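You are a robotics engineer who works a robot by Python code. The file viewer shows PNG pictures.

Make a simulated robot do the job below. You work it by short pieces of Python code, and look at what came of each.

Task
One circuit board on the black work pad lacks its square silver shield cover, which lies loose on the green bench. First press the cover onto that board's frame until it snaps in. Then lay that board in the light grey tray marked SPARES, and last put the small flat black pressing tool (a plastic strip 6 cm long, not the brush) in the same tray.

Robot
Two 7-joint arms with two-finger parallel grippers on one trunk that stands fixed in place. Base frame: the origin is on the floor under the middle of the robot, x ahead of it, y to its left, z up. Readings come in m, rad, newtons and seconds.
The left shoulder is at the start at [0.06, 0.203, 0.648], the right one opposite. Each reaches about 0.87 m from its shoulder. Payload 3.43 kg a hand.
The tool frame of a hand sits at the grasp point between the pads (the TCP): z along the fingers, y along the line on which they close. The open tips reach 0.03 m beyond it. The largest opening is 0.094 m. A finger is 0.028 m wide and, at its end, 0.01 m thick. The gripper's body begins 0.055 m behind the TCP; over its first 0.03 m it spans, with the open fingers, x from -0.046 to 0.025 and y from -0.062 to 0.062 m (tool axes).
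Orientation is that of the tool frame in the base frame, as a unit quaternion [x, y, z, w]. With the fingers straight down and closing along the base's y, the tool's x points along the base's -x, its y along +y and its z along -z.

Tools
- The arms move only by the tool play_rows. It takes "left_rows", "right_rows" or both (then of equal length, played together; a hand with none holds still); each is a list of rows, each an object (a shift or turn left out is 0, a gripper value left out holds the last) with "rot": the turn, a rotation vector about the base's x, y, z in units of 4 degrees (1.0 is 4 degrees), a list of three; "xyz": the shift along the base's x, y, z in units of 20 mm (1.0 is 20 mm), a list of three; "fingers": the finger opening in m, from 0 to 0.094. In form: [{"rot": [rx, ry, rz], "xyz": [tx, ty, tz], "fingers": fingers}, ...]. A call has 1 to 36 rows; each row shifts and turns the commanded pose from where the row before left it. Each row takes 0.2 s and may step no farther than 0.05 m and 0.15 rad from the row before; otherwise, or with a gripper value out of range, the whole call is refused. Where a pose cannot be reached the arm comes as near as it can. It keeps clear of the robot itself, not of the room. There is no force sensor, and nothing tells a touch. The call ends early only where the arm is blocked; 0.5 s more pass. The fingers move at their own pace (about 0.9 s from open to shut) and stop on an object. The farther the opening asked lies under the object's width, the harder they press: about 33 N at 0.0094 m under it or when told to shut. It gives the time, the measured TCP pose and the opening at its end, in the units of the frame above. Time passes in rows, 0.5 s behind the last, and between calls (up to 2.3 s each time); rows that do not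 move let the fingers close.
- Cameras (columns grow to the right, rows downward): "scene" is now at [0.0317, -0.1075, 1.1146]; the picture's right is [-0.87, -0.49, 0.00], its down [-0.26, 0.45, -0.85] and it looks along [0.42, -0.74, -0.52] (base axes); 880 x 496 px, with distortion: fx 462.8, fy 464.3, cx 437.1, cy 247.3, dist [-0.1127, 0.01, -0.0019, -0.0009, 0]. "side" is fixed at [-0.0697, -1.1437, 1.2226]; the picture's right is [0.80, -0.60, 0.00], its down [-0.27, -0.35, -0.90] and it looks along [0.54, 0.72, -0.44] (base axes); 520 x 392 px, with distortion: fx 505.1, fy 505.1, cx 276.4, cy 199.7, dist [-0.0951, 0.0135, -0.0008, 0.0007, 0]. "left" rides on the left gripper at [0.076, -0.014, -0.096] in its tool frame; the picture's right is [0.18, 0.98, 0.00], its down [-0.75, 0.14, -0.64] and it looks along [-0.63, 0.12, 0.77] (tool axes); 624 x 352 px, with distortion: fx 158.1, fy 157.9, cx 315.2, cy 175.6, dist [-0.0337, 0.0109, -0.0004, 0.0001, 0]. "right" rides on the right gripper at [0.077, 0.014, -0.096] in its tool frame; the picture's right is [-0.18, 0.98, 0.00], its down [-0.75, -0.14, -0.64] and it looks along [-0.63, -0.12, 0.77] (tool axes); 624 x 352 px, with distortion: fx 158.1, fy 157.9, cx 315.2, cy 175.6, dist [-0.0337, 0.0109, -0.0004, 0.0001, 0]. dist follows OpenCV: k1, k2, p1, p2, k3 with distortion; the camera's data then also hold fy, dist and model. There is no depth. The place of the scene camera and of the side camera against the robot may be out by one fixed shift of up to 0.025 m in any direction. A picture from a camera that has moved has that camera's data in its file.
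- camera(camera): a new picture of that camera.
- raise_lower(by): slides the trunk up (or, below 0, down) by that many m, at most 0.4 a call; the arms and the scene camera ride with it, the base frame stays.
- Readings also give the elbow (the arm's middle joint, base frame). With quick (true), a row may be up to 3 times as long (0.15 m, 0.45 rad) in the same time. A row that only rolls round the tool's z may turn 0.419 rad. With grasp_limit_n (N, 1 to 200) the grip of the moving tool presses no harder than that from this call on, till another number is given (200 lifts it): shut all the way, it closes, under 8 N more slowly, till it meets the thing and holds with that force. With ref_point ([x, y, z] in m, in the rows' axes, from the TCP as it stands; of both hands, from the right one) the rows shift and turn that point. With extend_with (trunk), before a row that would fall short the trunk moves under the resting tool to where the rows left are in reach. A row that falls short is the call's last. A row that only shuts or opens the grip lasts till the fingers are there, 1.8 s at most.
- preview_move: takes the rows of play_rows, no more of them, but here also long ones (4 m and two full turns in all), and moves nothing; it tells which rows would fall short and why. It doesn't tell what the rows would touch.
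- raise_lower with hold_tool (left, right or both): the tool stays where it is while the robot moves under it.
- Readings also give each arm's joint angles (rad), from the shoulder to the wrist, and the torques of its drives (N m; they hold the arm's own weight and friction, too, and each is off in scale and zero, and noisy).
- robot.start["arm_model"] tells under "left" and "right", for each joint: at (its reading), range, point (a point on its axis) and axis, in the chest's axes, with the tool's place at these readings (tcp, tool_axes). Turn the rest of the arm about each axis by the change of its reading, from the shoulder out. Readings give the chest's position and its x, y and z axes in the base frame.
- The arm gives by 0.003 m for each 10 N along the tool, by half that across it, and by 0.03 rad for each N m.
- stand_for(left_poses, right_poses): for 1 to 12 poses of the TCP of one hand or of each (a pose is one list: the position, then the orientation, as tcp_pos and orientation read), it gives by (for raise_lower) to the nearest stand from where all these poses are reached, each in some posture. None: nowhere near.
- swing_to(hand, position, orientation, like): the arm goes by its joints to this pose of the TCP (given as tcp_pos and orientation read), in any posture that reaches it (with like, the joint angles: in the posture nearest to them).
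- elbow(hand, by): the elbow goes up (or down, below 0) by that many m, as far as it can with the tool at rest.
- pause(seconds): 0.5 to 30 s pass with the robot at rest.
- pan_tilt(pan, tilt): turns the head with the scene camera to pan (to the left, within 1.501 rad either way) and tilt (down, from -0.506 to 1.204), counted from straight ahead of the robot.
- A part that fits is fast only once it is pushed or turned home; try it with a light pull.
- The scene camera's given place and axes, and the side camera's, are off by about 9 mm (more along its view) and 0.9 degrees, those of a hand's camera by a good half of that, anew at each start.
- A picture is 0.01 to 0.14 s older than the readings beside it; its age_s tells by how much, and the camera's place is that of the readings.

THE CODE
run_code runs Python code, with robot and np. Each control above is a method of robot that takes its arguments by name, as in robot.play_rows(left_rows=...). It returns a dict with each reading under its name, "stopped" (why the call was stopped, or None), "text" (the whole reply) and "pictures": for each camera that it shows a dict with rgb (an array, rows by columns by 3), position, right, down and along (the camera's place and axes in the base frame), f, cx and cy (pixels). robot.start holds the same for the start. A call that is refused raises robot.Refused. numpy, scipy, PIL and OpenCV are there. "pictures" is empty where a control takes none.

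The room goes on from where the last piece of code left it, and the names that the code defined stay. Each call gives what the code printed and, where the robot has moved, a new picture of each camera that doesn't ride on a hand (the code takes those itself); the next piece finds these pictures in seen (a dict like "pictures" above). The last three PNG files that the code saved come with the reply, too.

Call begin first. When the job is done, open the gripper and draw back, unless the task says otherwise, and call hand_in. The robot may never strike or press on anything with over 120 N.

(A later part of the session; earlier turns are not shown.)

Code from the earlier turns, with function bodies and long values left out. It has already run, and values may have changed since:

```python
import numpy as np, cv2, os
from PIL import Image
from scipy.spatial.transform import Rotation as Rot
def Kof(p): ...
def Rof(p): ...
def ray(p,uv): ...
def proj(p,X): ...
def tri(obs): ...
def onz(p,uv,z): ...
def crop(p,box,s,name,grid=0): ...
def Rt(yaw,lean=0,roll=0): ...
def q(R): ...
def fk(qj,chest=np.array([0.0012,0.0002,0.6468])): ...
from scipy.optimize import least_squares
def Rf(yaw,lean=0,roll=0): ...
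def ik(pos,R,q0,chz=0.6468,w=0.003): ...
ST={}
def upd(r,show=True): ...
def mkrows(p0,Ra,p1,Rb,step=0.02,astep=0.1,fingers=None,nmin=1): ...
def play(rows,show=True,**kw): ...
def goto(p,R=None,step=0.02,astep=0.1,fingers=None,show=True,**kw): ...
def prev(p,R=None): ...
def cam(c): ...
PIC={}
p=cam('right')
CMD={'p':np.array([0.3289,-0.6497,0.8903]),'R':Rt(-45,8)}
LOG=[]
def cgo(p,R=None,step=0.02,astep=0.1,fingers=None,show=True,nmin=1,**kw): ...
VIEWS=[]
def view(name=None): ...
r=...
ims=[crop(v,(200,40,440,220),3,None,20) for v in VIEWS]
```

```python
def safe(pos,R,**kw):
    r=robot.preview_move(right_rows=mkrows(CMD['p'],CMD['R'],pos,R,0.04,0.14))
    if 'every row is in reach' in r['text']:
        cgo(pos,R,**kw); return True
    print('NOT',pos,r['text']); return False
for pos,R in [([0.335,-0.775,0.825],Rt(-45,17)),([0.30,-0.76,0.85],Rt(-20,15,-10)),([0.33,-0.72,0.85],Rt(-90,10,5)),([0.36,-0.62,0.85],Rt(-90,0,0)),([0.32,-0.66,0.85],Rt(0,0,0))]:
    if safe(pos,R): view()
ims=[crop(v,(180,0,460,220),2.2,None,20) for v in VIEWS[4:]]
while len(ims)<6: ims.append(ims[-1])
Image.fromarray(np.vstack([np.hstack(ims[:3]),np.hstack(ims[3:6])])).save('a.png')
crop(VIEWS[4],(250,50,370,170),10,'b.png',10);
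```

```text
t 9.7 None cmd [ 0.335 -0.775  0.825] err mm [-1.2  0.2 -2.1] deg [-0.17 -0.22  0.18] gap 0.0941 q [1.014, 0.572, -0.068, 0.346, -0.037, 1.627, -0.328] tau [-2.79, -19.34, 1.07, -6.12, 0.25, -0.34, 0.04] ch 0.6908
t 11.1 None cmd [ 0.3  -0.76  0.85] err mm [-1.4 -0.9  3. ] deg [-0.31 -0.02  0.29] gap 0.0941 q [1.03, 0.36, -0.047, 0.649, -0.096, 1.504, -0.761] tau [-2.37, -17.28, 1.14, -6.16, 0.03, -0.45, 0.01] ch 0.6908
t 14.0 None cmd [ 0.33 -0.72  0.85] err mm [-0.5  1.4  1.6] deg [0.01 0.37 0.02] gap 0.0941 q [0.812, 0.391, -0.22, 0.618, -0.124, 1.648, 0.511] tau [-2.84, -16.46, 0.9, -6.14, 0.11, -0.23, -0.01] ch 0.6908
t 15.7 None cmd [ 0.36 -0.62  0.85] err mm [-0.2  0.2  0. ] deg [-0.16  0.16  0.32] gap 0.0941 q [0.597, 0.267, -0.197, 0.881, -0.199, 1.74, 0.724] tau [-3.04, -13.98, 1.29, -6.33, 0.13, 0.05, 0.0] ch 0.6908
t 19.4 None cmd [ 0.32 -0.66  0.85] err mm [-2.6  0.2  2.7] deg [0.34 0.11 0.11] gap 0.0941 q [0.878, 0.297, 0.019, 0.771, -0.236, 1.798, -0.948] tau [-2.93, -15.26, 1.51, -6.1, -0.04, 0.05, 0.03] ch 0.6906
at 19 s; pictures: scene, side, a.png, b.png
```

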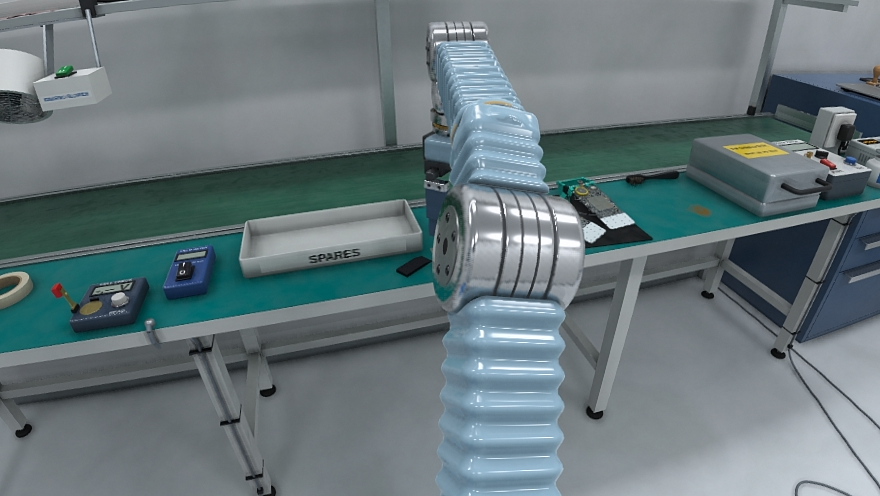

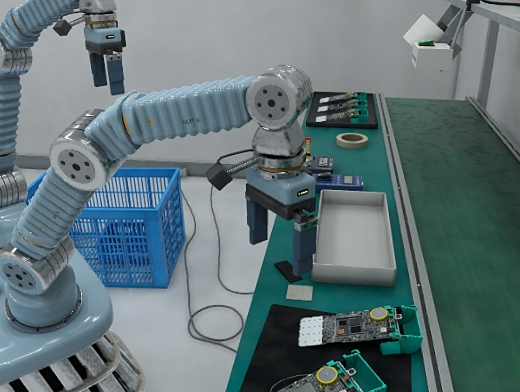

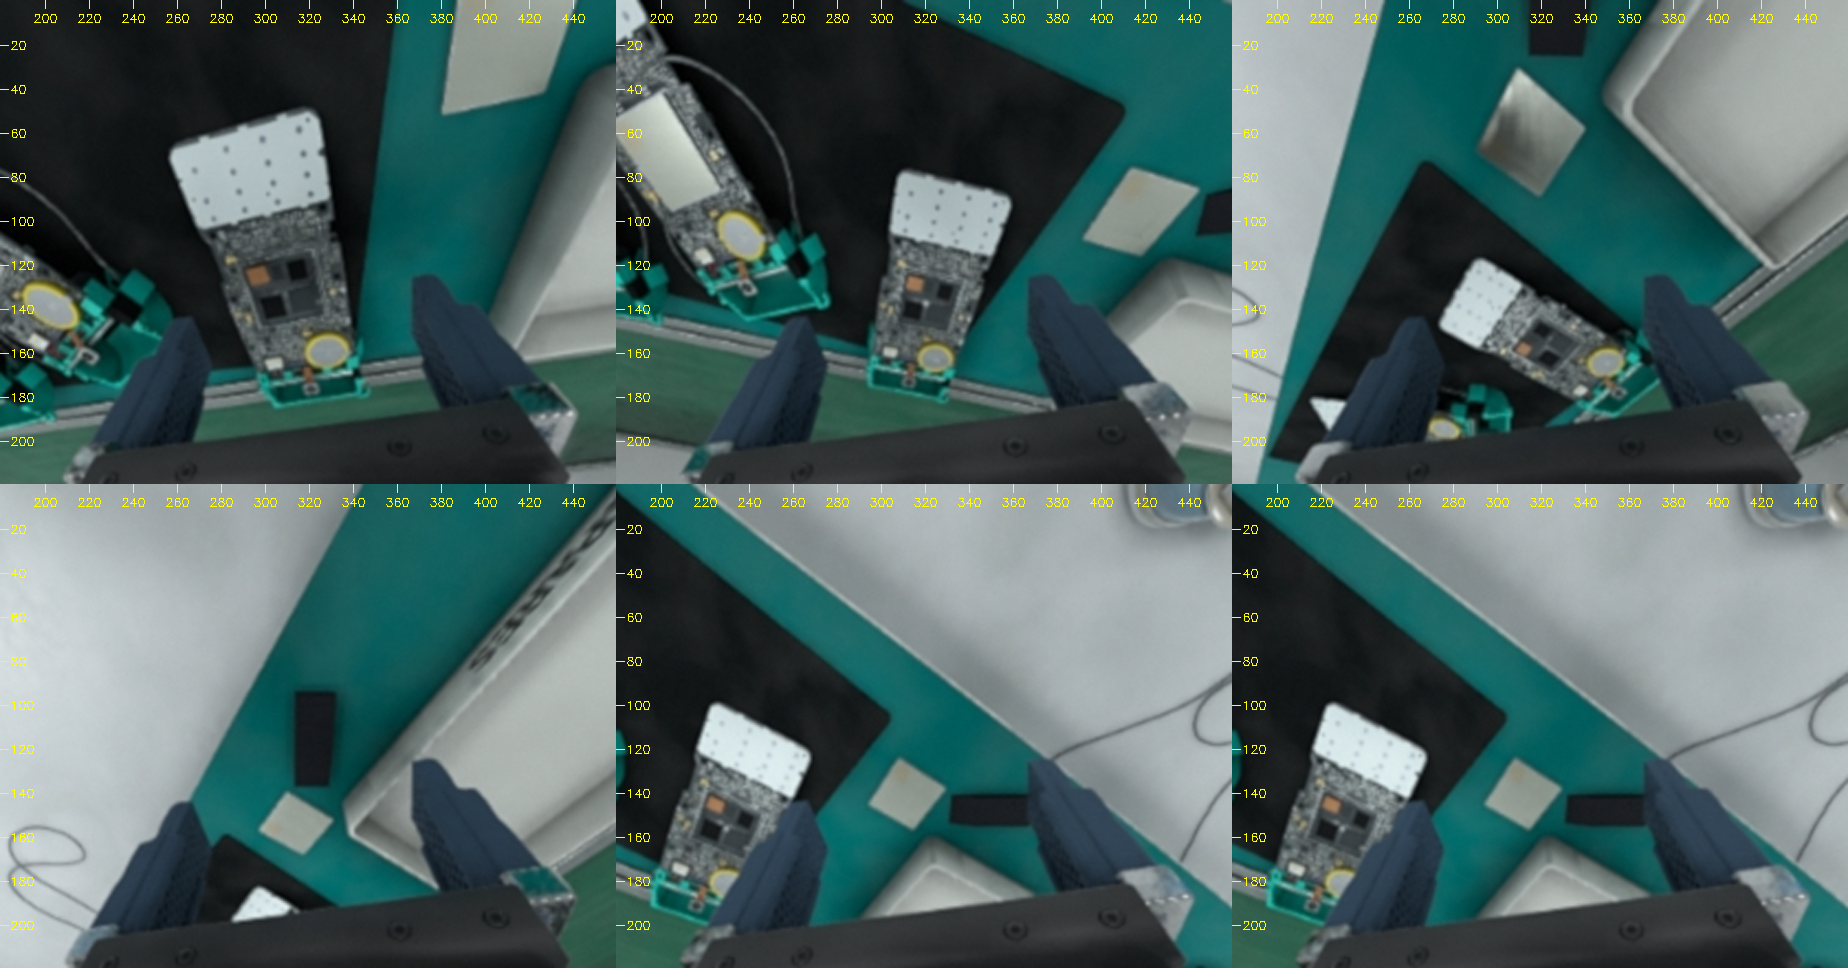

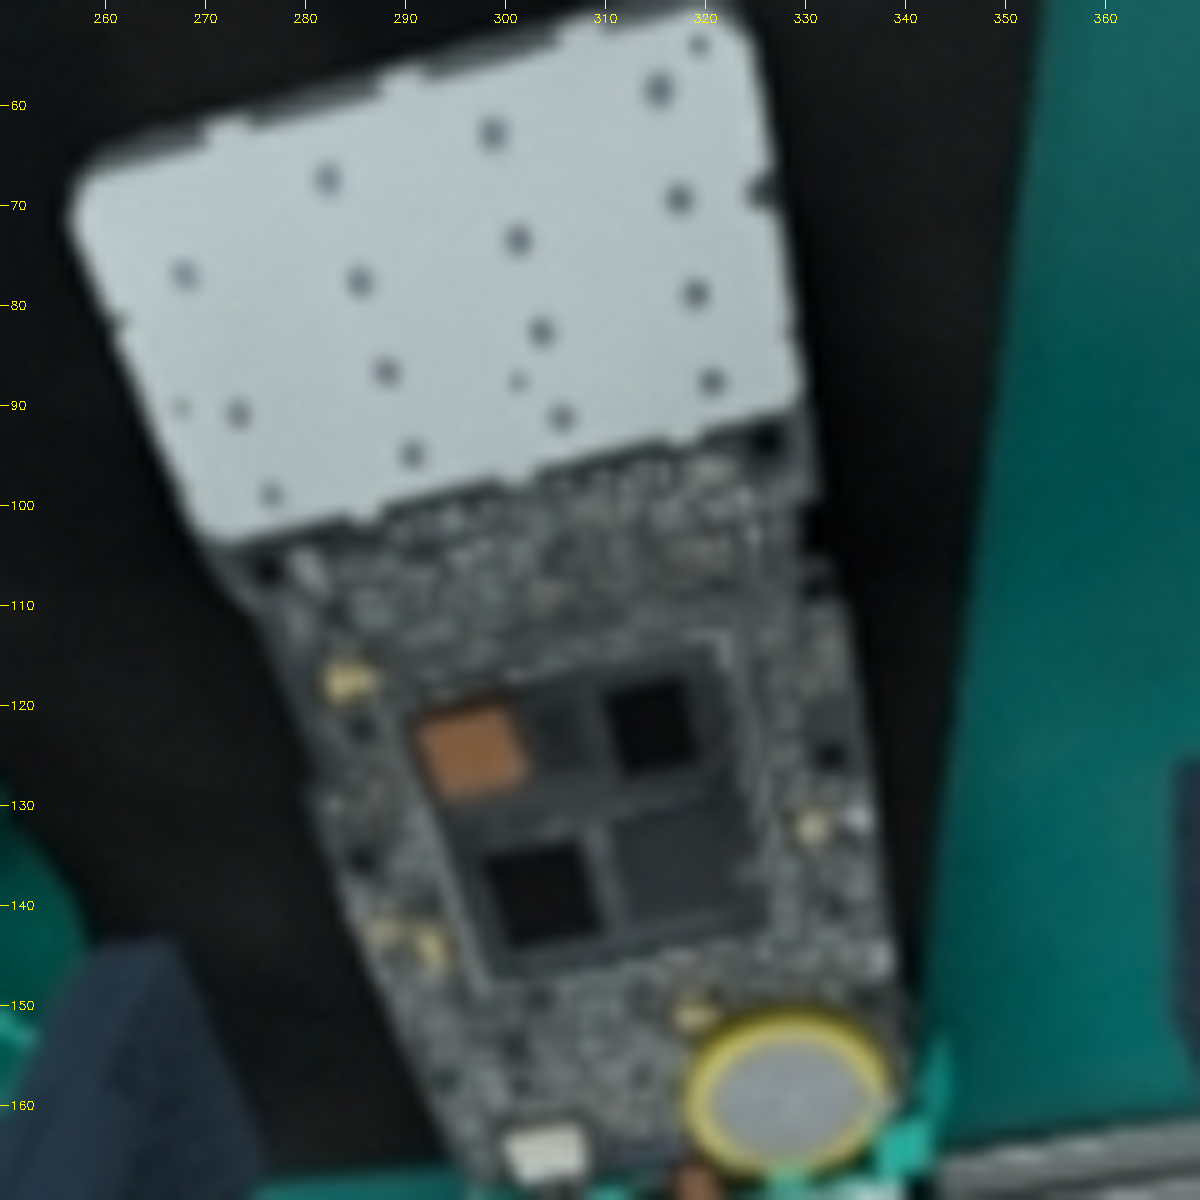

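```python
from scipy.ndimage import map_coordinates, gaussian_filter
def refine_quad(im,C,w=3.0,frac=0.2):
    C=np.array(C,float); L=[]
    cen=C.mean(0)
    for it in range(2):
        L=[]
        for i in range(4):
            a,b=C[i],C[(i+1)%4]; d=(b-a)/np.linalg.norm(b-a); n=np.array([d[1],-d[0]])
            if n@(a-cen)<0:n=-n
            P=[]
            for t in np.linspace(frac,1-frac,14):
                x=a+(b-a)*t; s_=np.arange(-w,w+.01,0.1)
                pr=map_coordinates(im,[x[1]+s_*n[1],x[0]+s_*n[0]],order=3,mode='nearest')
                g=np.abs(np.gradient(pr)); g=np.clip(g-0.4*g.max(),0,None)
                P.append(x+n*(g@s_)/g.sum())
            P=np.array(P);m=P.mean(0);u,s2,vt=np.linalg.svd(P-m);L.append((m,vt[0]))
        N=[]
        for i in range(4):
            (m1,d1),(m2,d2)=L[i-1],L[i]
            t=np.linalg.solve(np.stack([d1,-d2],1),m2-m1);N.append(m1+t[0]*d1)
        C=np.array(N)
    return C
def blob(im,uv,r=2.5,sign=-1):
    uv=np.array(uv,float)
    for it in range(6):
        g=np.arange(-r,r+.01,0.25);X,Y=np.meshgrid(g,g);m=X**2+Y**2<=r*r
        v=sign*map_coordinates(im,[uv[1]+Y[m],uv[0]+X[m]],order=3,mode='nearest')
        lo=np.percentile(v,45); w=np.clip(v-lo,0,None)
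        uv=uv+np.array([w@X[m],w@Y[m]])/w.sum()
    return uv,v.max()-lo
OBS={}
cov={0:[(326.3,102),(329.3,125.3),(308,129.3),(302.3,106.3)],1:[(326.3,106),(329.5,133.3),(304.3,138),(297.3,111)],2:[(369,58),(366.7,95.3),(336.3,101.3),(333,65.5)],
5:[(444.6,85),(418.2,115.5),(391.9,108),(415,75.5)],7:[(309.6,139.5),(330.5,152),(317.8,168),(297.3,156.5)],8:[(329.2,138),(314.6,156.5),(294.2,145),(308.2,124)]}
for k,C in cov.items():
    C2=refine_quad(VIEWS[k]['rgb'][...,0].astype(float),C)
    for i in range(4): OBS[(k,'c%d'%(i+1))]=C2[i]
def orange(v): a=v['rgb'].astype(float); return a[...,0]-a[...,2]
for k,uv in {2:(282.3,148),3:(294,103.3),4:(296.7,124.3),5:(315,128.5),6:(312.3,158.5),8:(224.6,145)}.items():
    OBS[(k,'or')]=blob(orange(VIEWS[k]),uv,r=8 if k in(3,4) else 6,sign=1)[0]
for k,uv in {2:(307.7,173.3),3:(324.7,136.7),4:(328,159.3),5:(324.6,162.3),6:(349.2,164.5)}.items(): OBS[(k,'bz')]=np.array(uv)
# nominal mount
v=VIEWS[0]; 
Tn=np.mean([v['mR'].T@(v['position']-v['mp']) for v in VIEWS],0); Rn=Rot.from_matrix(np.array([v['mR'].T@Rof(v) for v in VIEWS])).mean().as_matrix()
print(Tn,Rn.T,[ (1000*(v['mR'].T@(v['position']-v['mp'])-Tn)).round(1) for v in VIEWS])
def mkcam(base,pos,R):
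    d=dict(base); d['position']=pos; d['right'],d['down'],d['along']=R[:,0],R[:,1],R[:,2]; return d
def handcam(v,cal,dp=np.zeros(6)):
    R=Rot.from_rotvec(dp[3:]).as_matrix()@v['mR']; p=v['mp']+dp[:3]
    return mkcam(v,p+R@(Tn+cal[:3]),R@Rn@Rot.from_rotvec(cal[3:]).as_matrix())
def fproj(c,X):
    X=np.atleast_2d(X); R=np.stack([c['right'],c['down'],c['along']],1); Y=(X-c['position'])@R
    x,y=Y[:,0]/Y[:,2],Y[:,1]/Y[:,2]; k1,k2,p1,p2,k3=c['dist']; r2=x*x+y*y; f=1+k1*r2+k2*r2*r2
    return np.stack([c['f']*(x*f+2*p1*x*y+p2*(r2+2*x*x))+c['cx'],c['fy']*(y*f+p1*(r2+2*y*y)+2*p2*x*y)+c['cy']],1)
def BA(OBS,cal0=np.zeros(6),sig=0.25,extra=None):
    names=sorted({n for k,n in OBS}); names=[n for n in names if sum(1 for k,m in OBS if m==n)>=2]
    ks=sorted({k for k,n in OBS})
    X0=np.array([tri([(handcam(VIEWS[k],cal0),OBS[(k,n)]) for k in ks if (k,n) in OBS])[0] for n in names])
    idx={k:([i for i,n in enumerate(names) if (k,n) in OBS]) for k in ks}
    uv={k:np.array([OBS[(k,names[i])] for i in idx[k]]) for k in ks}
    def f(x):
        cal=x[:6];D=x[6:6+6*len(ks)].reshape(-1,6);X=x[6+6*len(ks):].reshape(-1,3)
        res=[cal[:3]/0.004,cal[3:]/0.007,(D[:,:3]/0.0008).ravel(),(D[:,3:]/0.002).ravel()]
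        for j,k in enumerate(ks):
            if idx[k]: res.append(((fproj(handcam(VIEWS[k],cal,D[j]),X[idx[k]])-uv[k])/sig).ravel())
        if extra: res.append(extra(cal))
        return np.concatenate(res)
    s=least_squares(f,np.r_[cal0,np.zeros(6*len(ks)),X0.ravel()],loss='soft_l1',f_scale=2.0,x_scale=0.001)
    x=s.x; cov_=np.linalg.inv(s.jac.T@s.jac); sd=np.sqrt(np.diag(cov_))
    n0=6+6*len(ks)
    print('cal',(x[:3]*1000).round(2),np.degrees(x[3:6]).round(2),'sd',(sd[:3]*1000).round(2),np.degrees(sd[3:6]).round(2),'rms px',np.sqrt(np.mean(s.fun[n0:]**2))*sig)
    return x[:6],dict(zip(ks,x[6:n0].reshape(-1,6))),dict(zip(names,x[n0:].reshape(-1,3))),dict(zip(names,sd[n0:].reshape(-1,3)))
cal,DP,PT,SD=BA(OBS)
for n in PT: print(n,PT[n],(SD[n]*1000).round(1))
for k in DP: print(k,(DP[k][:3]*1000).round(1),np.degrees(DP[k][3:]).round(2))
for i in range(4): print(np.linalg.norm(PT['c%d'%(i+1)]-PT['c%d'%((i+1)%4+1)]))
```

```text
[ 0.0758  0.0141 -0.0962] [[-0.1841  0.9829 -0.0004]
 [-0.7531 -0.1413 -0.6425]
 [-0.6316 -0.118   0.7663]] [array([ 0.8,  0. , -0.6]), array([-0.2,  0.9, -0.6]), array([-0.7, -0.1, -0.4]), array([-0.4, -0.3, -0.7]), array([ 0.2, -1.2,  0.1]), array([ 0.6, -0.3,  1. ]), array([-0.2,  0.3,  1.3]), array([-0.7,  1. , -0.5]), array([ 0.6, -0.4,  0.4])]
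cal [ 1.76 -1.09 -6.93] [ 0.16  0.12 -0.16] sd [1.57 1.27 2.96] [0.28 0.29 0.32] rms px 0.10656580702061956
bz [ 0.3753 -0.8043  0.7752] [1.4 1.5 4.2]
c1 [ 0.3466 -0.6447  0.7448] [0.8 0.8 4.4]
c2 [ 0.3746 -0.672   0.745 ] [0.9 0.8 4.4]
c3 [ 0.3486 -0.6987  0.7451] [0.8 0.8 4.4]
c4 [ 0.3204 -0.6714  0.745 ] [0.8 0.8 4.3]
or [ 0.3219 -0.7889  0.7618] [1.  1.5 4.4]
0 [-0.8  0.3 -0.6] [0.02 0.05 0.03]
1 [0.5 0.1 0.5] [-0.   -0.03  0.01]
2 [-0.5  0.2  0.9] [-0.06  0.03  0.13]
3 [0.  0.  0.1] [ 0.   -0.01 -0.01]
4 [-0.1 -0.6  0.1] [-0.01  0.01  0.01]
5 [ 0.4  0.6 -0.7] [ 0.07 -0.02 -0.08]
6 [-0.2 -0.1 -0.2] [ 0.    0.01 -0.01]
7 [ 0.4 -0.1 -0.2] [-0.   -0.02 -0.01]
8 [ 0.3 -0.5  0.1] [-0.   -0.01 -0.05]
0.0391454667747729
0.03728896333235042
0.039208292111414765
0.03738697748038797
at 19 s; pictures: none, as the robot has not moved
```

```python
v=VIEWS[7]
c=handcam(v,cal); c0=handcam(v,np.zeros(6))
def toolpts(v,P): return v['mp']+np.array(P)@v['mR'].T
tips=[[sx*0.014,sy*(0.047+t),0.03] for sy in(1,-1) for t in (0,0.01) for sx in (1,-1)]
print(np.c_[np.array(tips),fproj(c,toolpts(v,tips)),fproj(c0,toolpts(v,tips))])
a=crop(VIEWS[7],(350,110,420,180),10,None,10); b=crop(VIEWS[0],(230,130,300,200),10,None,10)
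Image.fromarray(np.hstack([b,a])).save('a.png')
crop(seen['side'],(220,150,430,360),5,'b.png',10);
```

```text
[[  0.014    0.047    0.03   366.1763 127.9633 367.2501 128.9174]
 [ -0.014    0.047    0.03   365.6189 154.5926 366.6236 156.5401]
 [  0.014    0.057    0.03   377.7646 126.056  379.4244 126.8854]
 [ -0.014    0.057    0.03   375.9118 153.0547 377.3723 154.919 ]
 [  0.014   -0.047    0.03   264.9933 145.1264 261.538  147.0986]
 [ -0.014   -0.047    0.03   274.986  168.2667 272.4016 170.8663]
 [  0.014   -0.057    0.03   255.1565 146.8463 251.332  148.9073]
 [ -0.014   -0.057    0.03   266.0769 169.6243 263.191  172.2785]]
at 19 s; pictures: a.png, b.png
```

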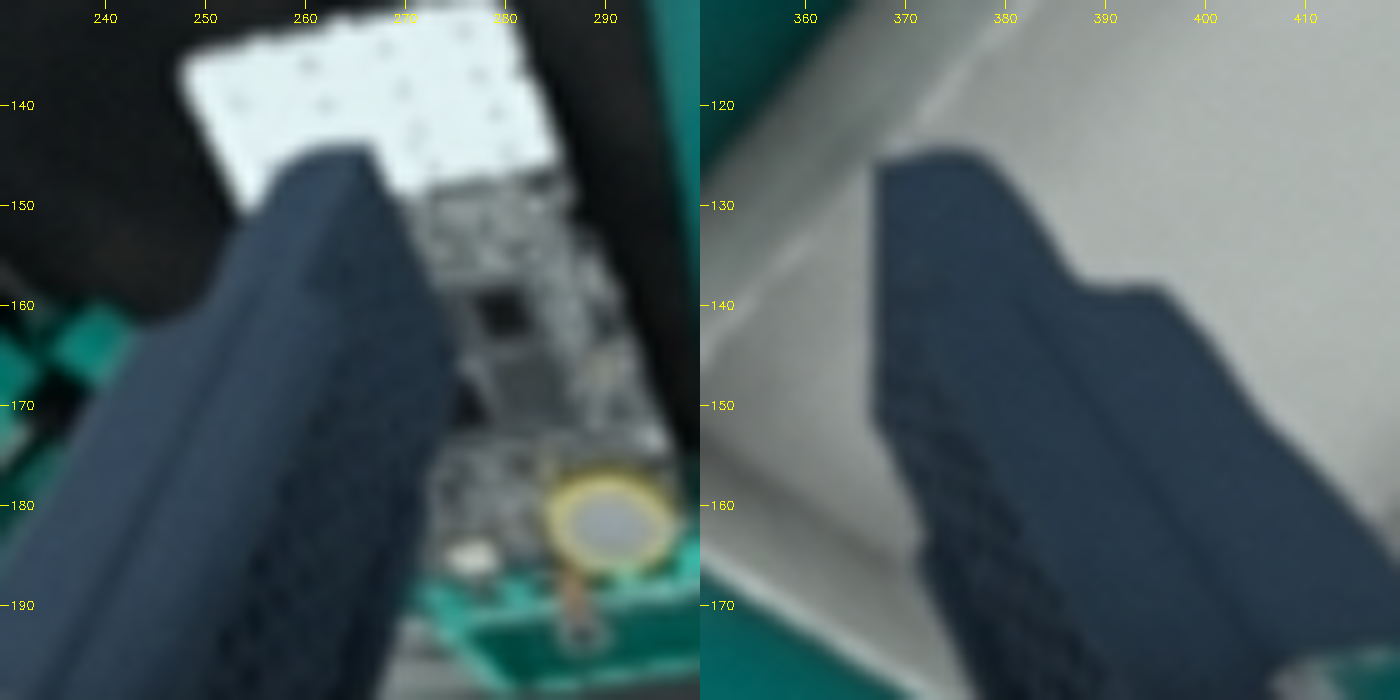

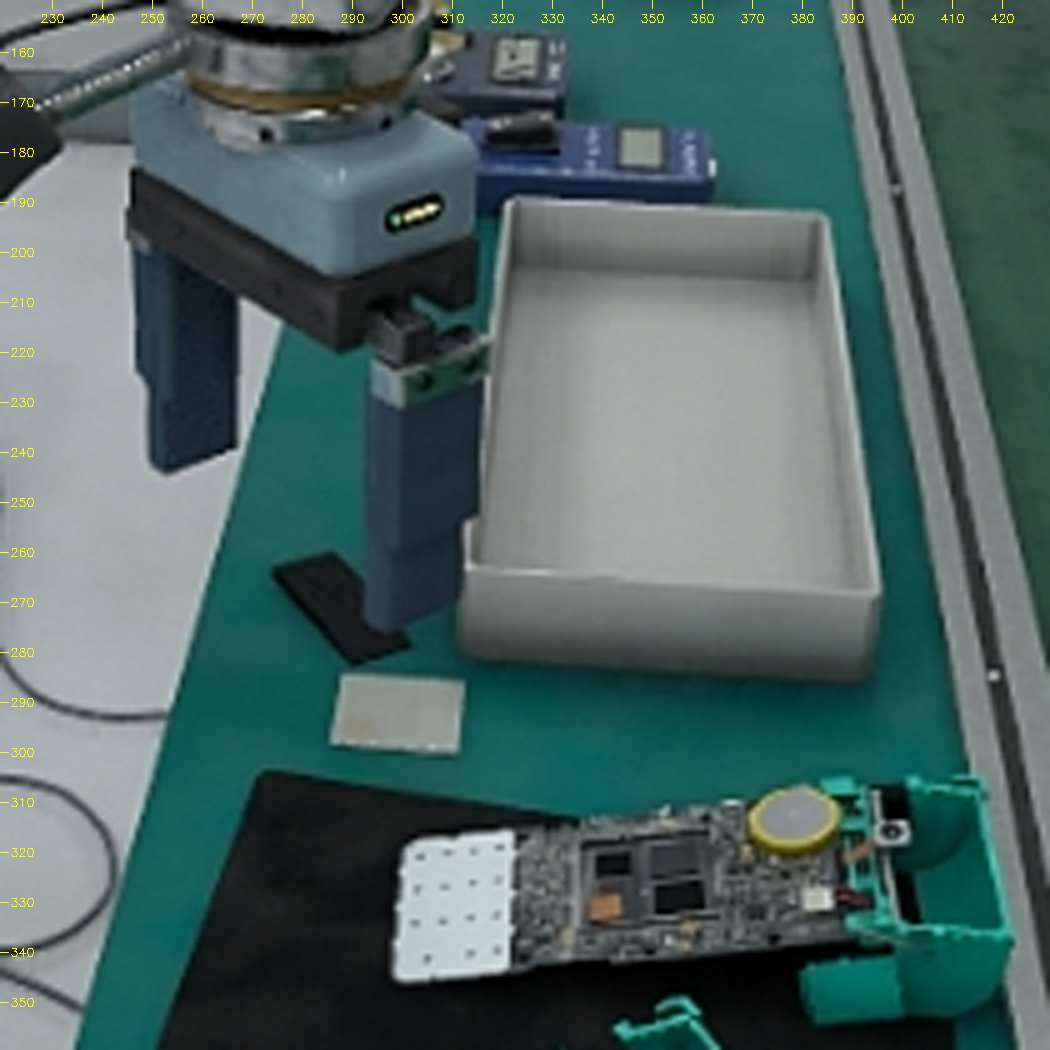

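```python
Tn=np.array([0.0762,0.0141,-0.0962])
def fuse(v):
    Rc=Rof(v)@Rn.T
    R=Rot.from_matrix(np.array([Rc,v['mR']])).mean().as_matrix()
    pc=v['position']-R@Tn
    v['mp0']=v.get('mp0',v['mp']); v['mp']=(v['mp0']+pc)/2; v['mR']=R
for v in VIEWS:
    print(((v['position']-v['mR']@Tn-v['mp'])*1000).round(1),np.degrees(Rot.from_matrix(Rof(v)@Rn.T@v['mR'].T).as_rotvec()).round(2)); fuse(v)
tipP=np.array([[.014,.047,.03],[-.014,.047,.03],[.014,-.047,.03],[-.014,-.047,.03]]); tipU=np.array([[366.7,125.5],[366.5,151.5],[266.7,143.7],[275.3,166]])
v_id=dict(VIEWS[0]); v_id['mp']=np.zeros(3); v_id['mR']=np.eye(3)
def extra(cal): return ((fproj(handcam(v_id,cal),tipP)-tipU)/1.0).ravel()
dots=[(315.3,58.4),(298.7,62.8),(282.2,67.4),(267.9,76.8),(285.4,77.7),(301.2,73.4),(317.4,69.4),(319.1,78.8),(303.6,82.6),(288.2,86.6),(273.3,90.7),(276.5,99),(290.7,94.9),(305.6,91.2),(320.7,87.6)]
G=lambda v: v['rgb'].astype(float).mean(2)
d4=[blob(G(VIEWS[4]),d)[0] for d in dots]
# guess heights by matching in view 5
c4=handcam(VIEWS[4],cal,DP[4])
for k in (2,3,5,6,8):
    ck=handcam(VIEWS[k],cal,DP[k]); g=G(VIEWS[k])
    best=[]
    for z in np.arange(0.74,0.765,0.0005):
      for sl in (0,0.05,0.1,0.15):
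        X=np.array([onz(c4,d,z+sl*(d[1]-80)*0.0009) for d in d4]); uv=fproj(ck,X)
        best.append((map_coordinates(g-gaussian_filter(g,1.5),[uv[:,1],uv[:,0]],order=1).mean(),z,sl))
    b=min(best);print(k,b)
    X=np.array([onz(c4,d,b[1]+b[2]*(d[1]-80)*0.0009) for d in d4]); uv=fproj(ck,X)
    for i in range(15):
        u,con=blob(g,uv[i],r=2.0)
        if np.linalg.norm(u-uv[i])<0.8 and con<80 and con>8: OBS[(k,'d%02d'%i)]=u
for i in range(15): OBS[(4,'d%02d'%i)]=d4[i]
print(len(OBS))
cal,DP,PT,SD=BA(OBS,cal,extra=extra)
print(extra(cal))
for n in PT: print(n,PT[n],(SD[n]*1000).round(1))
for k in DP: print(k,(DP[k][:3]*1000).round(1),np.degrees(DP[k][3:]).round(2))
D=np.array([PT[n] for n in PT if n[0]=='d']); m=D.mean(0); print(np.linalg.svd(D-m)[1:])
```

```text
[-0.3  0.4  0.5] [ 0.05 -0.01  0.02]
[1.  0.2 0.6] [-0.07 -0.15 -0.02]
[ 0.7 -0.8  0.6] [-0.    0.17 -0.05]
[ 0.2 -0.6  1. ] [0.09 0.01 0.11]
[-0.6 -1.  -0. ] [ 0.04  0.11 -0.02]
[-0.1 -0.5 -1. ] [ 0.03 -0.04 -0.02]
[ 0.4 -0.9 -1.1] [-0.1   0.09  0.07]
[ 1.  -1.2  0.5] [-0.   -0.16 -0.07]
[-0.2 -0.4 -0.4] [-0.13 -0.06 -0.02]
2 (np.float64(-17.376929031560973), np.float64(0.7509999999999988), 0.15)
3 (np.float64(-30.588733845584482), np.float64(0.7619999999999976), 0.15)
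5 (np.float64(-25.05346019032026), np.float64(0.7514999999999987), 0.1)
6 (np.float64(-8.968392137640576), np.float64(0.7509999999999988), 0.15)
8 (np.float64(-12.50694018534334), np.float64(0.7529999999999986), 0)
114
cal [ 1.05 -1.78 -9.31] [-0.01  0.05  0.14] sd [0.85 0.82 1.03] [0.25 0.22 0.25] rms px 0.07933685153968169
[-0.3994  0.1481 -0.6446  0.7174 -0.5057 -0.3921  0.8051  0.3519]
bz [ 0.3747 -0.8051  0.7781] [1.  1.1 1.5]
c1 [ 0.3467 -0.6456  0.7485] [0.6 0.6 1.4]
c2 [ 0.3744 -0.673   0.7488] [0.7 0.6 1.5]
c3 [ 0.3483 -0.6994  0.7489] [0.6 0.6 1.5]
c4 [ 0.3204 -0.6721  0.7487] [0.6 0.6 1.4]
d00 [ 0.3059 -0.732   0.7525] [0.6 0.7 1.5]
d01 [ 0.2963 -0.7423  0.7524] [0.6 0.8 1.5]
d02 [ 0.2866 -0.7528  0.7524] [0.6 0.8 1.6]
d03 [ 0.2794 -0.766   0.7536] [0.6 0.9 1.6]
d04 [ 0.2921 -0.758   0.7541] [0.6 0.9 1.6]
d05 [ 0.302  -0.7476  0.7539] [0.6 0.8 1.5]
d06 [ 0.3115 -0.7372  0.7541] [0.6 0.7 1.5]
d07 [ 0.3169 -0.7422  0.7556] [0.6 0.7 1.5]
d08 [ 0.3072 -0.7523  0.756 ] [0.6 0.8 1.5]
d09 [ 0.2974 -0.763   0.7555] [0.6 0.9 1.6]
d10 [ 0.2879 -0.7737  0.7558] [0.6 1.  1.6]
d11 [ 0.2933 -0.7784  0.7578] [0.7 1.1 1.9]
d12 [ 0.3025 -0.7676  0.7577] [0.7 1.  1.9]
d13 [ 0.3124 -0.7572  0.7574] [0.7 0.9 1.7]
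d14 [ 0.3222 -0.7471  0.7569] [0.8 0.8 1.7]
or [ 0.3213 -0.7894  0.7647] [0.7 1.  1.6]
0 [-0.6 -0.1 -0.5] [0.01 0.04 0.02]
1 [-0.  -0.1  0.4] [-0.01 -0.    0.01]
2 [-0.3  0.3  0.8] [-0.05  0.06  0.18]
3 [-0.1 -0.1 -0.1] [-0.02 -0.01  0.02]
4 [ 0.1 -0.1  0.5] [-0.02  0.02  0.06]
5 [ 0.2  0.6 -0.8] [ 0.08 -0.05 -0.23]
6 [ 0.4 -0.2 -0.1] [-0.01 -0.    0.01]
7 [ 0.4 -0.  -0.2] [ 0.   -0.02 -0.01]
8 [-0.1 -0.3  0.1] [ 0.02 -0.01 -0.09]
(array([0.0599, 0.0321, 0.0008]), array([[-0.6304, -0.7759,  0.0233],
       [-0.761 ,  0.6118, -0.216 ],
       [-0.1533,  0.1539,  0.9761]]))
at 19 s; pictures: none, as the robot has not moved
```

```python
def frameR(yaw,tilt,roll=0):
    # columns: along board (uphill), left, normal
    return Rot.from_euler('z',yaw,degrees=True).as_matrix()@Rot.from_euler('y',-tilt,degrees=True).as_matrix()@Rot.from_euler('x',roll,degrees=True).as_matrix()
def rect(c,O,R,xr,yr,res,h=0,im=None):
    xs=np.arange(xr[0],xr[1],res);ys=np.arange(yr[1],yr[0],-res)
    X,Y=np.meshgrid(xs,ys);P=O+X.reshape(-1,1)*R[:,0]+Y.reshape(-1,1)*R[:,1]+h*R[:,2]
    uv=fproj(c,P).astype(np.float32)
    return cv2.remap(c['rgb'] if im is None else im,uv[:,0].reshape(X.shape),uv[:,1].reshape(X.shape),cv2.INTER_CUBIC)
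def hc(k): return handcam(VIEWS[k],cal,DP.get(k,np.zeros(6)))
O0=np.array([0.334,-0.789,0.765])
from scipy.optimize import minimize
ks=[2,3,4,5,6]
cs=[hc(k) for k in ks]; gs=[G(VIEWS[k]).astype(np.float32) for k in ks]
def score(x,xr,yr,mask=None):
    R=frameR(-43,x[1],x[2]); A=[]
    for c,g in zip(cs,gs):
        a=rect(c,O0,R,xr,yr,0.0005,x[0]/1000,g); a=gaussian_filter(a,1)-gaussian_filter(a,6)
        if mask is not None:a=a[mask]
        a=a.ravel();a=a-a.mean();A.append(a/np.linalg.norm(a))
    A=np.array(A);C=A@A.T;return -(C.sum()-len(A))/(len(A)*(len(A)-1))
s_=minimize(score,[0,12,0],args=((-0.04,0.03),(-0.023,0.023)),method='Nelder-Mead',options=dict(initial_simplex=[[0,12,0],[1,12,0],[0,14,0],[0,12,2]]));print(s_.x,s_.fun)
RB=frameR(-43,s_.x[1],s_.x[2]);OB=O0+RB[:,2]*s_.x[0]/1000
def gridmm(im,xr,yr,res,stepmm=5):
    im=np.ascontiguousarray(im)
    for x in range(int(np.ceil(xr[0]*1000/stepmm))*stepmm,int(xr[1]*1000),stepmm):
        X=int(round((x/1000-xr[0])/res));cv2.line(im,(X,0),(X,8),(255,255,0),1);cv2.putText(im,str(x),(X-8,20),0,0.35,(255,255,0),1)
    for y in range(int(np.ceil(yr[0]*1000/stepmm))*stepmm,int(yr[1]*1000),stepmm):
        Y=int(round((yr[1]-y/1000)/res));cv2.line(im,(0,Y),(8,Y),(255,255,0),1);cv2.putText(im,str(y),(10,Y+4),0,0.35,(255,255,0),1)
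    return im
xr,yr=(-0.035,0.035),(-0.032,0.032)
ims=[rect(c,OB,RB,xr,yr,0.000125) for c in cs]; ims.append(np.mean(ims[1:4],0).astype(np.uint8))
ims=[gridmm(np.clip(i.astype(float)*1.6,0,255).astype(np.uint8),xr,yr,0.000125) for i in ims]
Image.fromarray(np.vstack([np.hstack(ims[:3]),np.hstack(ims[3:6])])).save('a.png')
print(OB,RB)
```

```text
[ 1.0658 12.4863 -1.2178] -0.8721975088119507
[ 0.3338 -0.7888  0.766 ] [[ 0.7141  0.6852 -0.1436]
 [-0.6659  0.7281  0.163 ]
 [ 0.2162 -0.0207  0.9761]]
at 19 s; pictures: a.png
```

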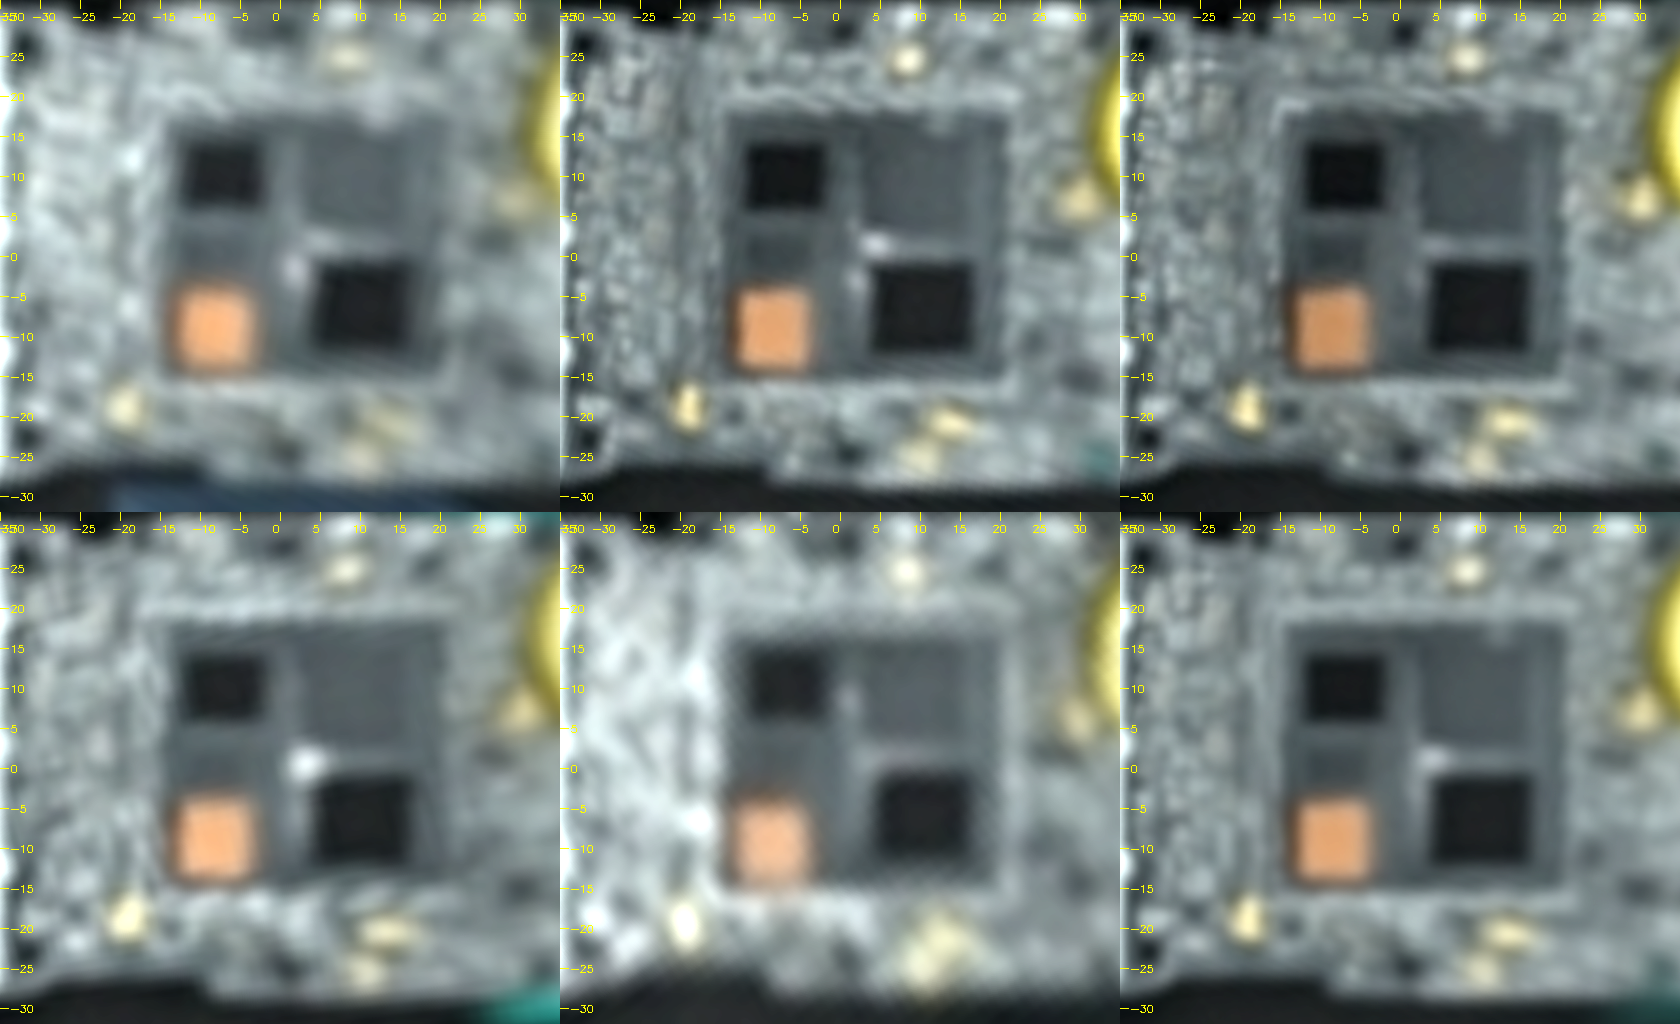

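```python
FC=OB+RB@np.array([0.0031,0.0015,0]); print('frame centre',FC)
CC=np.mean([PT['c%d'%i] for i in (1,2,3,4)],0); print('cover',CC)
qn=np.array([1.01,0.5,-0.06,0.45,-0.03,1.55,-0.33])
for rel in (0,3,5,7,10,13):
    R=RB@Rt(0,rel)
    for up in (0.002,0.015):
        # near tip edge 6 mm before the centre
        tip=FC+RB@np.array([-0.006,0,up])
        pos=tip-R@np.array([0.014,0,0.03])
        x,e,er=ik(pos,R,qn,0.6908,w=0.0003)
        r=robot.preview_move(right_rows=mkrows(CMD['p'],CMD['R'],pos,R,0.04,0.14))
        print(rel,up,pos,x.round(2),round(e,4),r['text'][:90])
```

```text
frame centre [ 0.3371 -0.7898  0.7667]
cover [ 0.3474 -0.6725  0.7487]
0 0.002 [ 0.3382 -0.7899  0.7996] [ 1.02  0.68 -0.1   0.22 -0.04  1.67 -0.37] 0.0085 right hand would fall short: row 5, 6 (row 5: the arm is stretched; short by 0.023 m and 0
0 0.015 [ 0.3363 -0.7878  0.8123] [ 1.02  0.66 -0.06  0.22 -0.08  1.69 -0.36] 0.0103 right hand would fall short: row 4, 5, 6 (row 4: the arm is stretched; short by 0.008 m an
3 0.002 [ 0.337  -0.7887  0.8   ] [ 1.03  0.68 -0.07  0.22 -0.05  1.66 -0.37] 0.003 right hand would fall short: row 6 (row 6: the arm is stretched; short by 0.009 m and 0.05
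3 0.015 [ 0.3351 -0.7866  0.8127] [ 1.02  0.66 -0.09  0.22 -0.03  1.67 -0.37] 0.0048 right hand would fall short: row 6 (row 6: the arm is stretched; short by 0.023 m and 0.14
5 0.002 [ 0.3361 -0.788   0.8001] [ 1.03  0.62 -0.07  0.35 -0.04  1.58 -0.37] 0.0 every row is in reach
5 0.015 [ 0.3343 -0.7858  0.8128] [ 1.03  0.66 -0.07  0.22 -0.03  1.65 -0.37] 0.0011 every row is in reach
7 0.002 [ 0.3353 -0.7872  0.8003] [ 1.03  0.52 -0.07  0.55 -0.03  1.44 -0.37] 0.0 every row is in reach
7 0.015 [ 0.3334 -0.785   0.813 ] [ 1.03  0.54 -0.06  0.47 -0.03  1.5  -0.37] 0.0 every row is in reach
10 0.002 [ 0.3341 -0.786   0.8004] [ 1.03  0.43 -0.06  0.71 -0.01  1.31 -0.38] 0.0 every row is in reach
10 0.015 [ 0.3322 -0.7839  0.8131] [ 1.03  0.44 -0.06  0.67 -0.01  1.35 -0.38] 0.0 every row is in reach
13 0.002 [ 0.3328 -0.7848  0.8004] [ 1.04  0.37 -0.06  0.84  0.01  1.2  -0.39] 0.0 every row is in reach
13 0.015 [ 0.3309 -0.7827  0.8131] [ 1.04  0.37 -0.06  0.8   0.01  1.24 -0.39] 0.0 every row is in reach
at 19 s; pictures: scene, side
```

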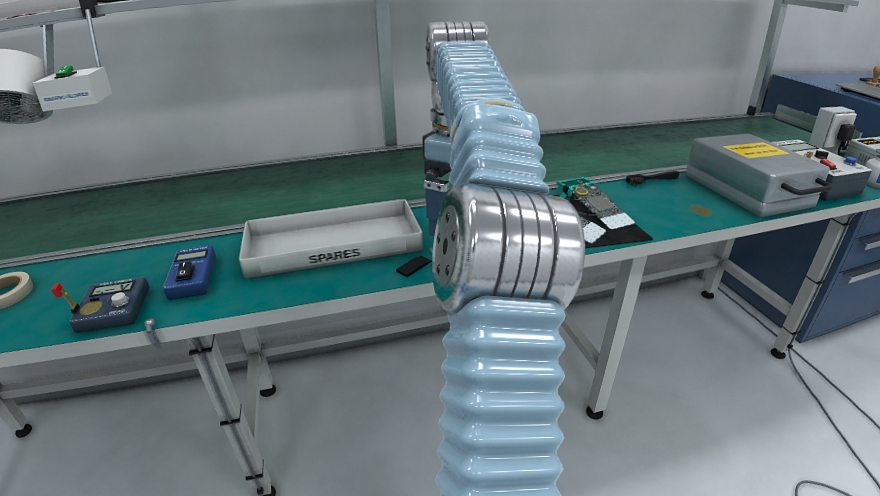

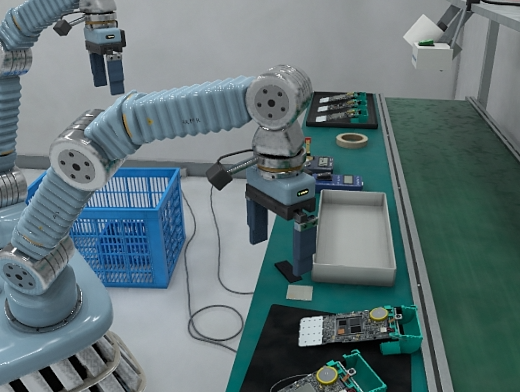

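```python
RC=frameR(-44.5,0); 
xr,yr=(-0.07,0.07),(-0.07,0.11)
ims=[gridmm(rect(hc(k),CC,RC,xr,yr,0.00025,-0.001),xr,yr,0.00025,10) for k in (1,7,6)]
Image.fromarray(np.hstack(ims)).save('a.png')
```

```text
at 19 s; pictures: a.png
```

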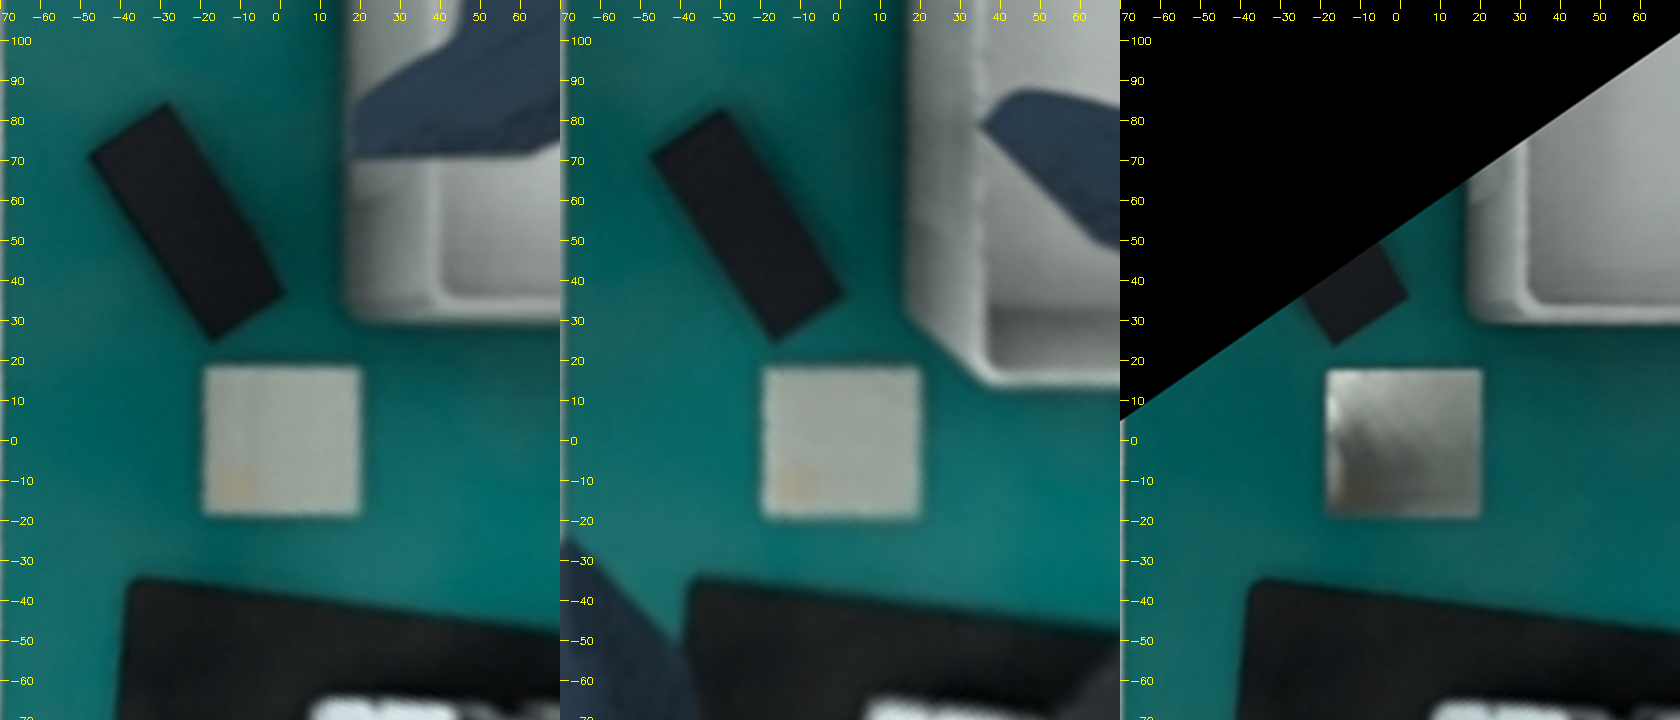

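```python
def view():
    p=cam('right'); p['cmdp']=CMD['p'].copy(); p['cmdR']=CMD['R'].copy(); p['mp']=ST['p'].copy(); p['mR']=ST['R'].copy(); p['r']={k:v for k,v in ST['r'].items() if k not in('pictures','text')}
    fuse(p); VIEWS.append(p); return p
CP=np.array([PT['c%d'%i] for i in (1,2,3,4)])
def cover_rel(v,CP,w=3.0):
    c=handcam(v,cal); uv=fproj(c,CP); im=v['rgb'][...,0].astype(float)
    C=refine_quad(im,uv,w=w); C=refine_quad(im,C,w=2.5)
    s=least_squares(lambda d:(fproj(handcam(v,cal,np.r_[d,0,0,0]),CP)-C).ravel(),np.zeros(3),x_scale=0.001)
    return v['mp']+s.x,C,np.abs(s.fun).max()
RX=Rt(-134.5,0)
safe([CC[0],CC[1],0.85],RX,fingers=0.052,astep=0.12)
v=view(); print(cover_rel(v,CP))
safe([CC[0],CC[1],0.80],RX,step=0.012)
v=view(); print(cover_rel(v,CP))
crop(v,(230,50,410,200),6,'a.png',10);
```

```text
t 23.9 None cmd [ 0.3474 -0.6725  0.85  ] err mm [-0.1 -0.8  0.8] deg [0.06 0.15 0.04] gap 0.0523 q [0.737, 0.494, -0.298, 0.44, -0.058, 1.934, 1.339] tau [-3.49, -17.36, 0.61, -5.52, 0.08, 0.0, 0.0] ch 0.6906
(array([ 0.3479, -0.6729,  0.8509]), array([[298.4165, 109.1813],
       [329.0309, 103.1009],
       [332.5387, 130.8369],
       [305.0759, 135.3895]]), np.float64(0.22769136758449804))
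t 25.3 None cmd [ 0.3474 -0.6725  0.8   ] err mm [-1.2  0.   0.8] deg [0.02 0.26 0.04] gap 0.0523 q [0.686, 0.37, -0.309, 0.836, -0.089, 1.663, 1.363] tau [-3.19, -15.59, 0.74, -6.54, 0.14, 0.05, -0.02] ch 0.6906
(array([ 0.3479, -0.6714,  0.8017]), array([[296.0303, 124.9077],
       [333.6195, 117.9605],
       [337.1638, 149.7002],
       [303.7818, 154.5823]]), np.float64(0.23705549198504627))
at 25 s; pictures: scene, side, a.png
```

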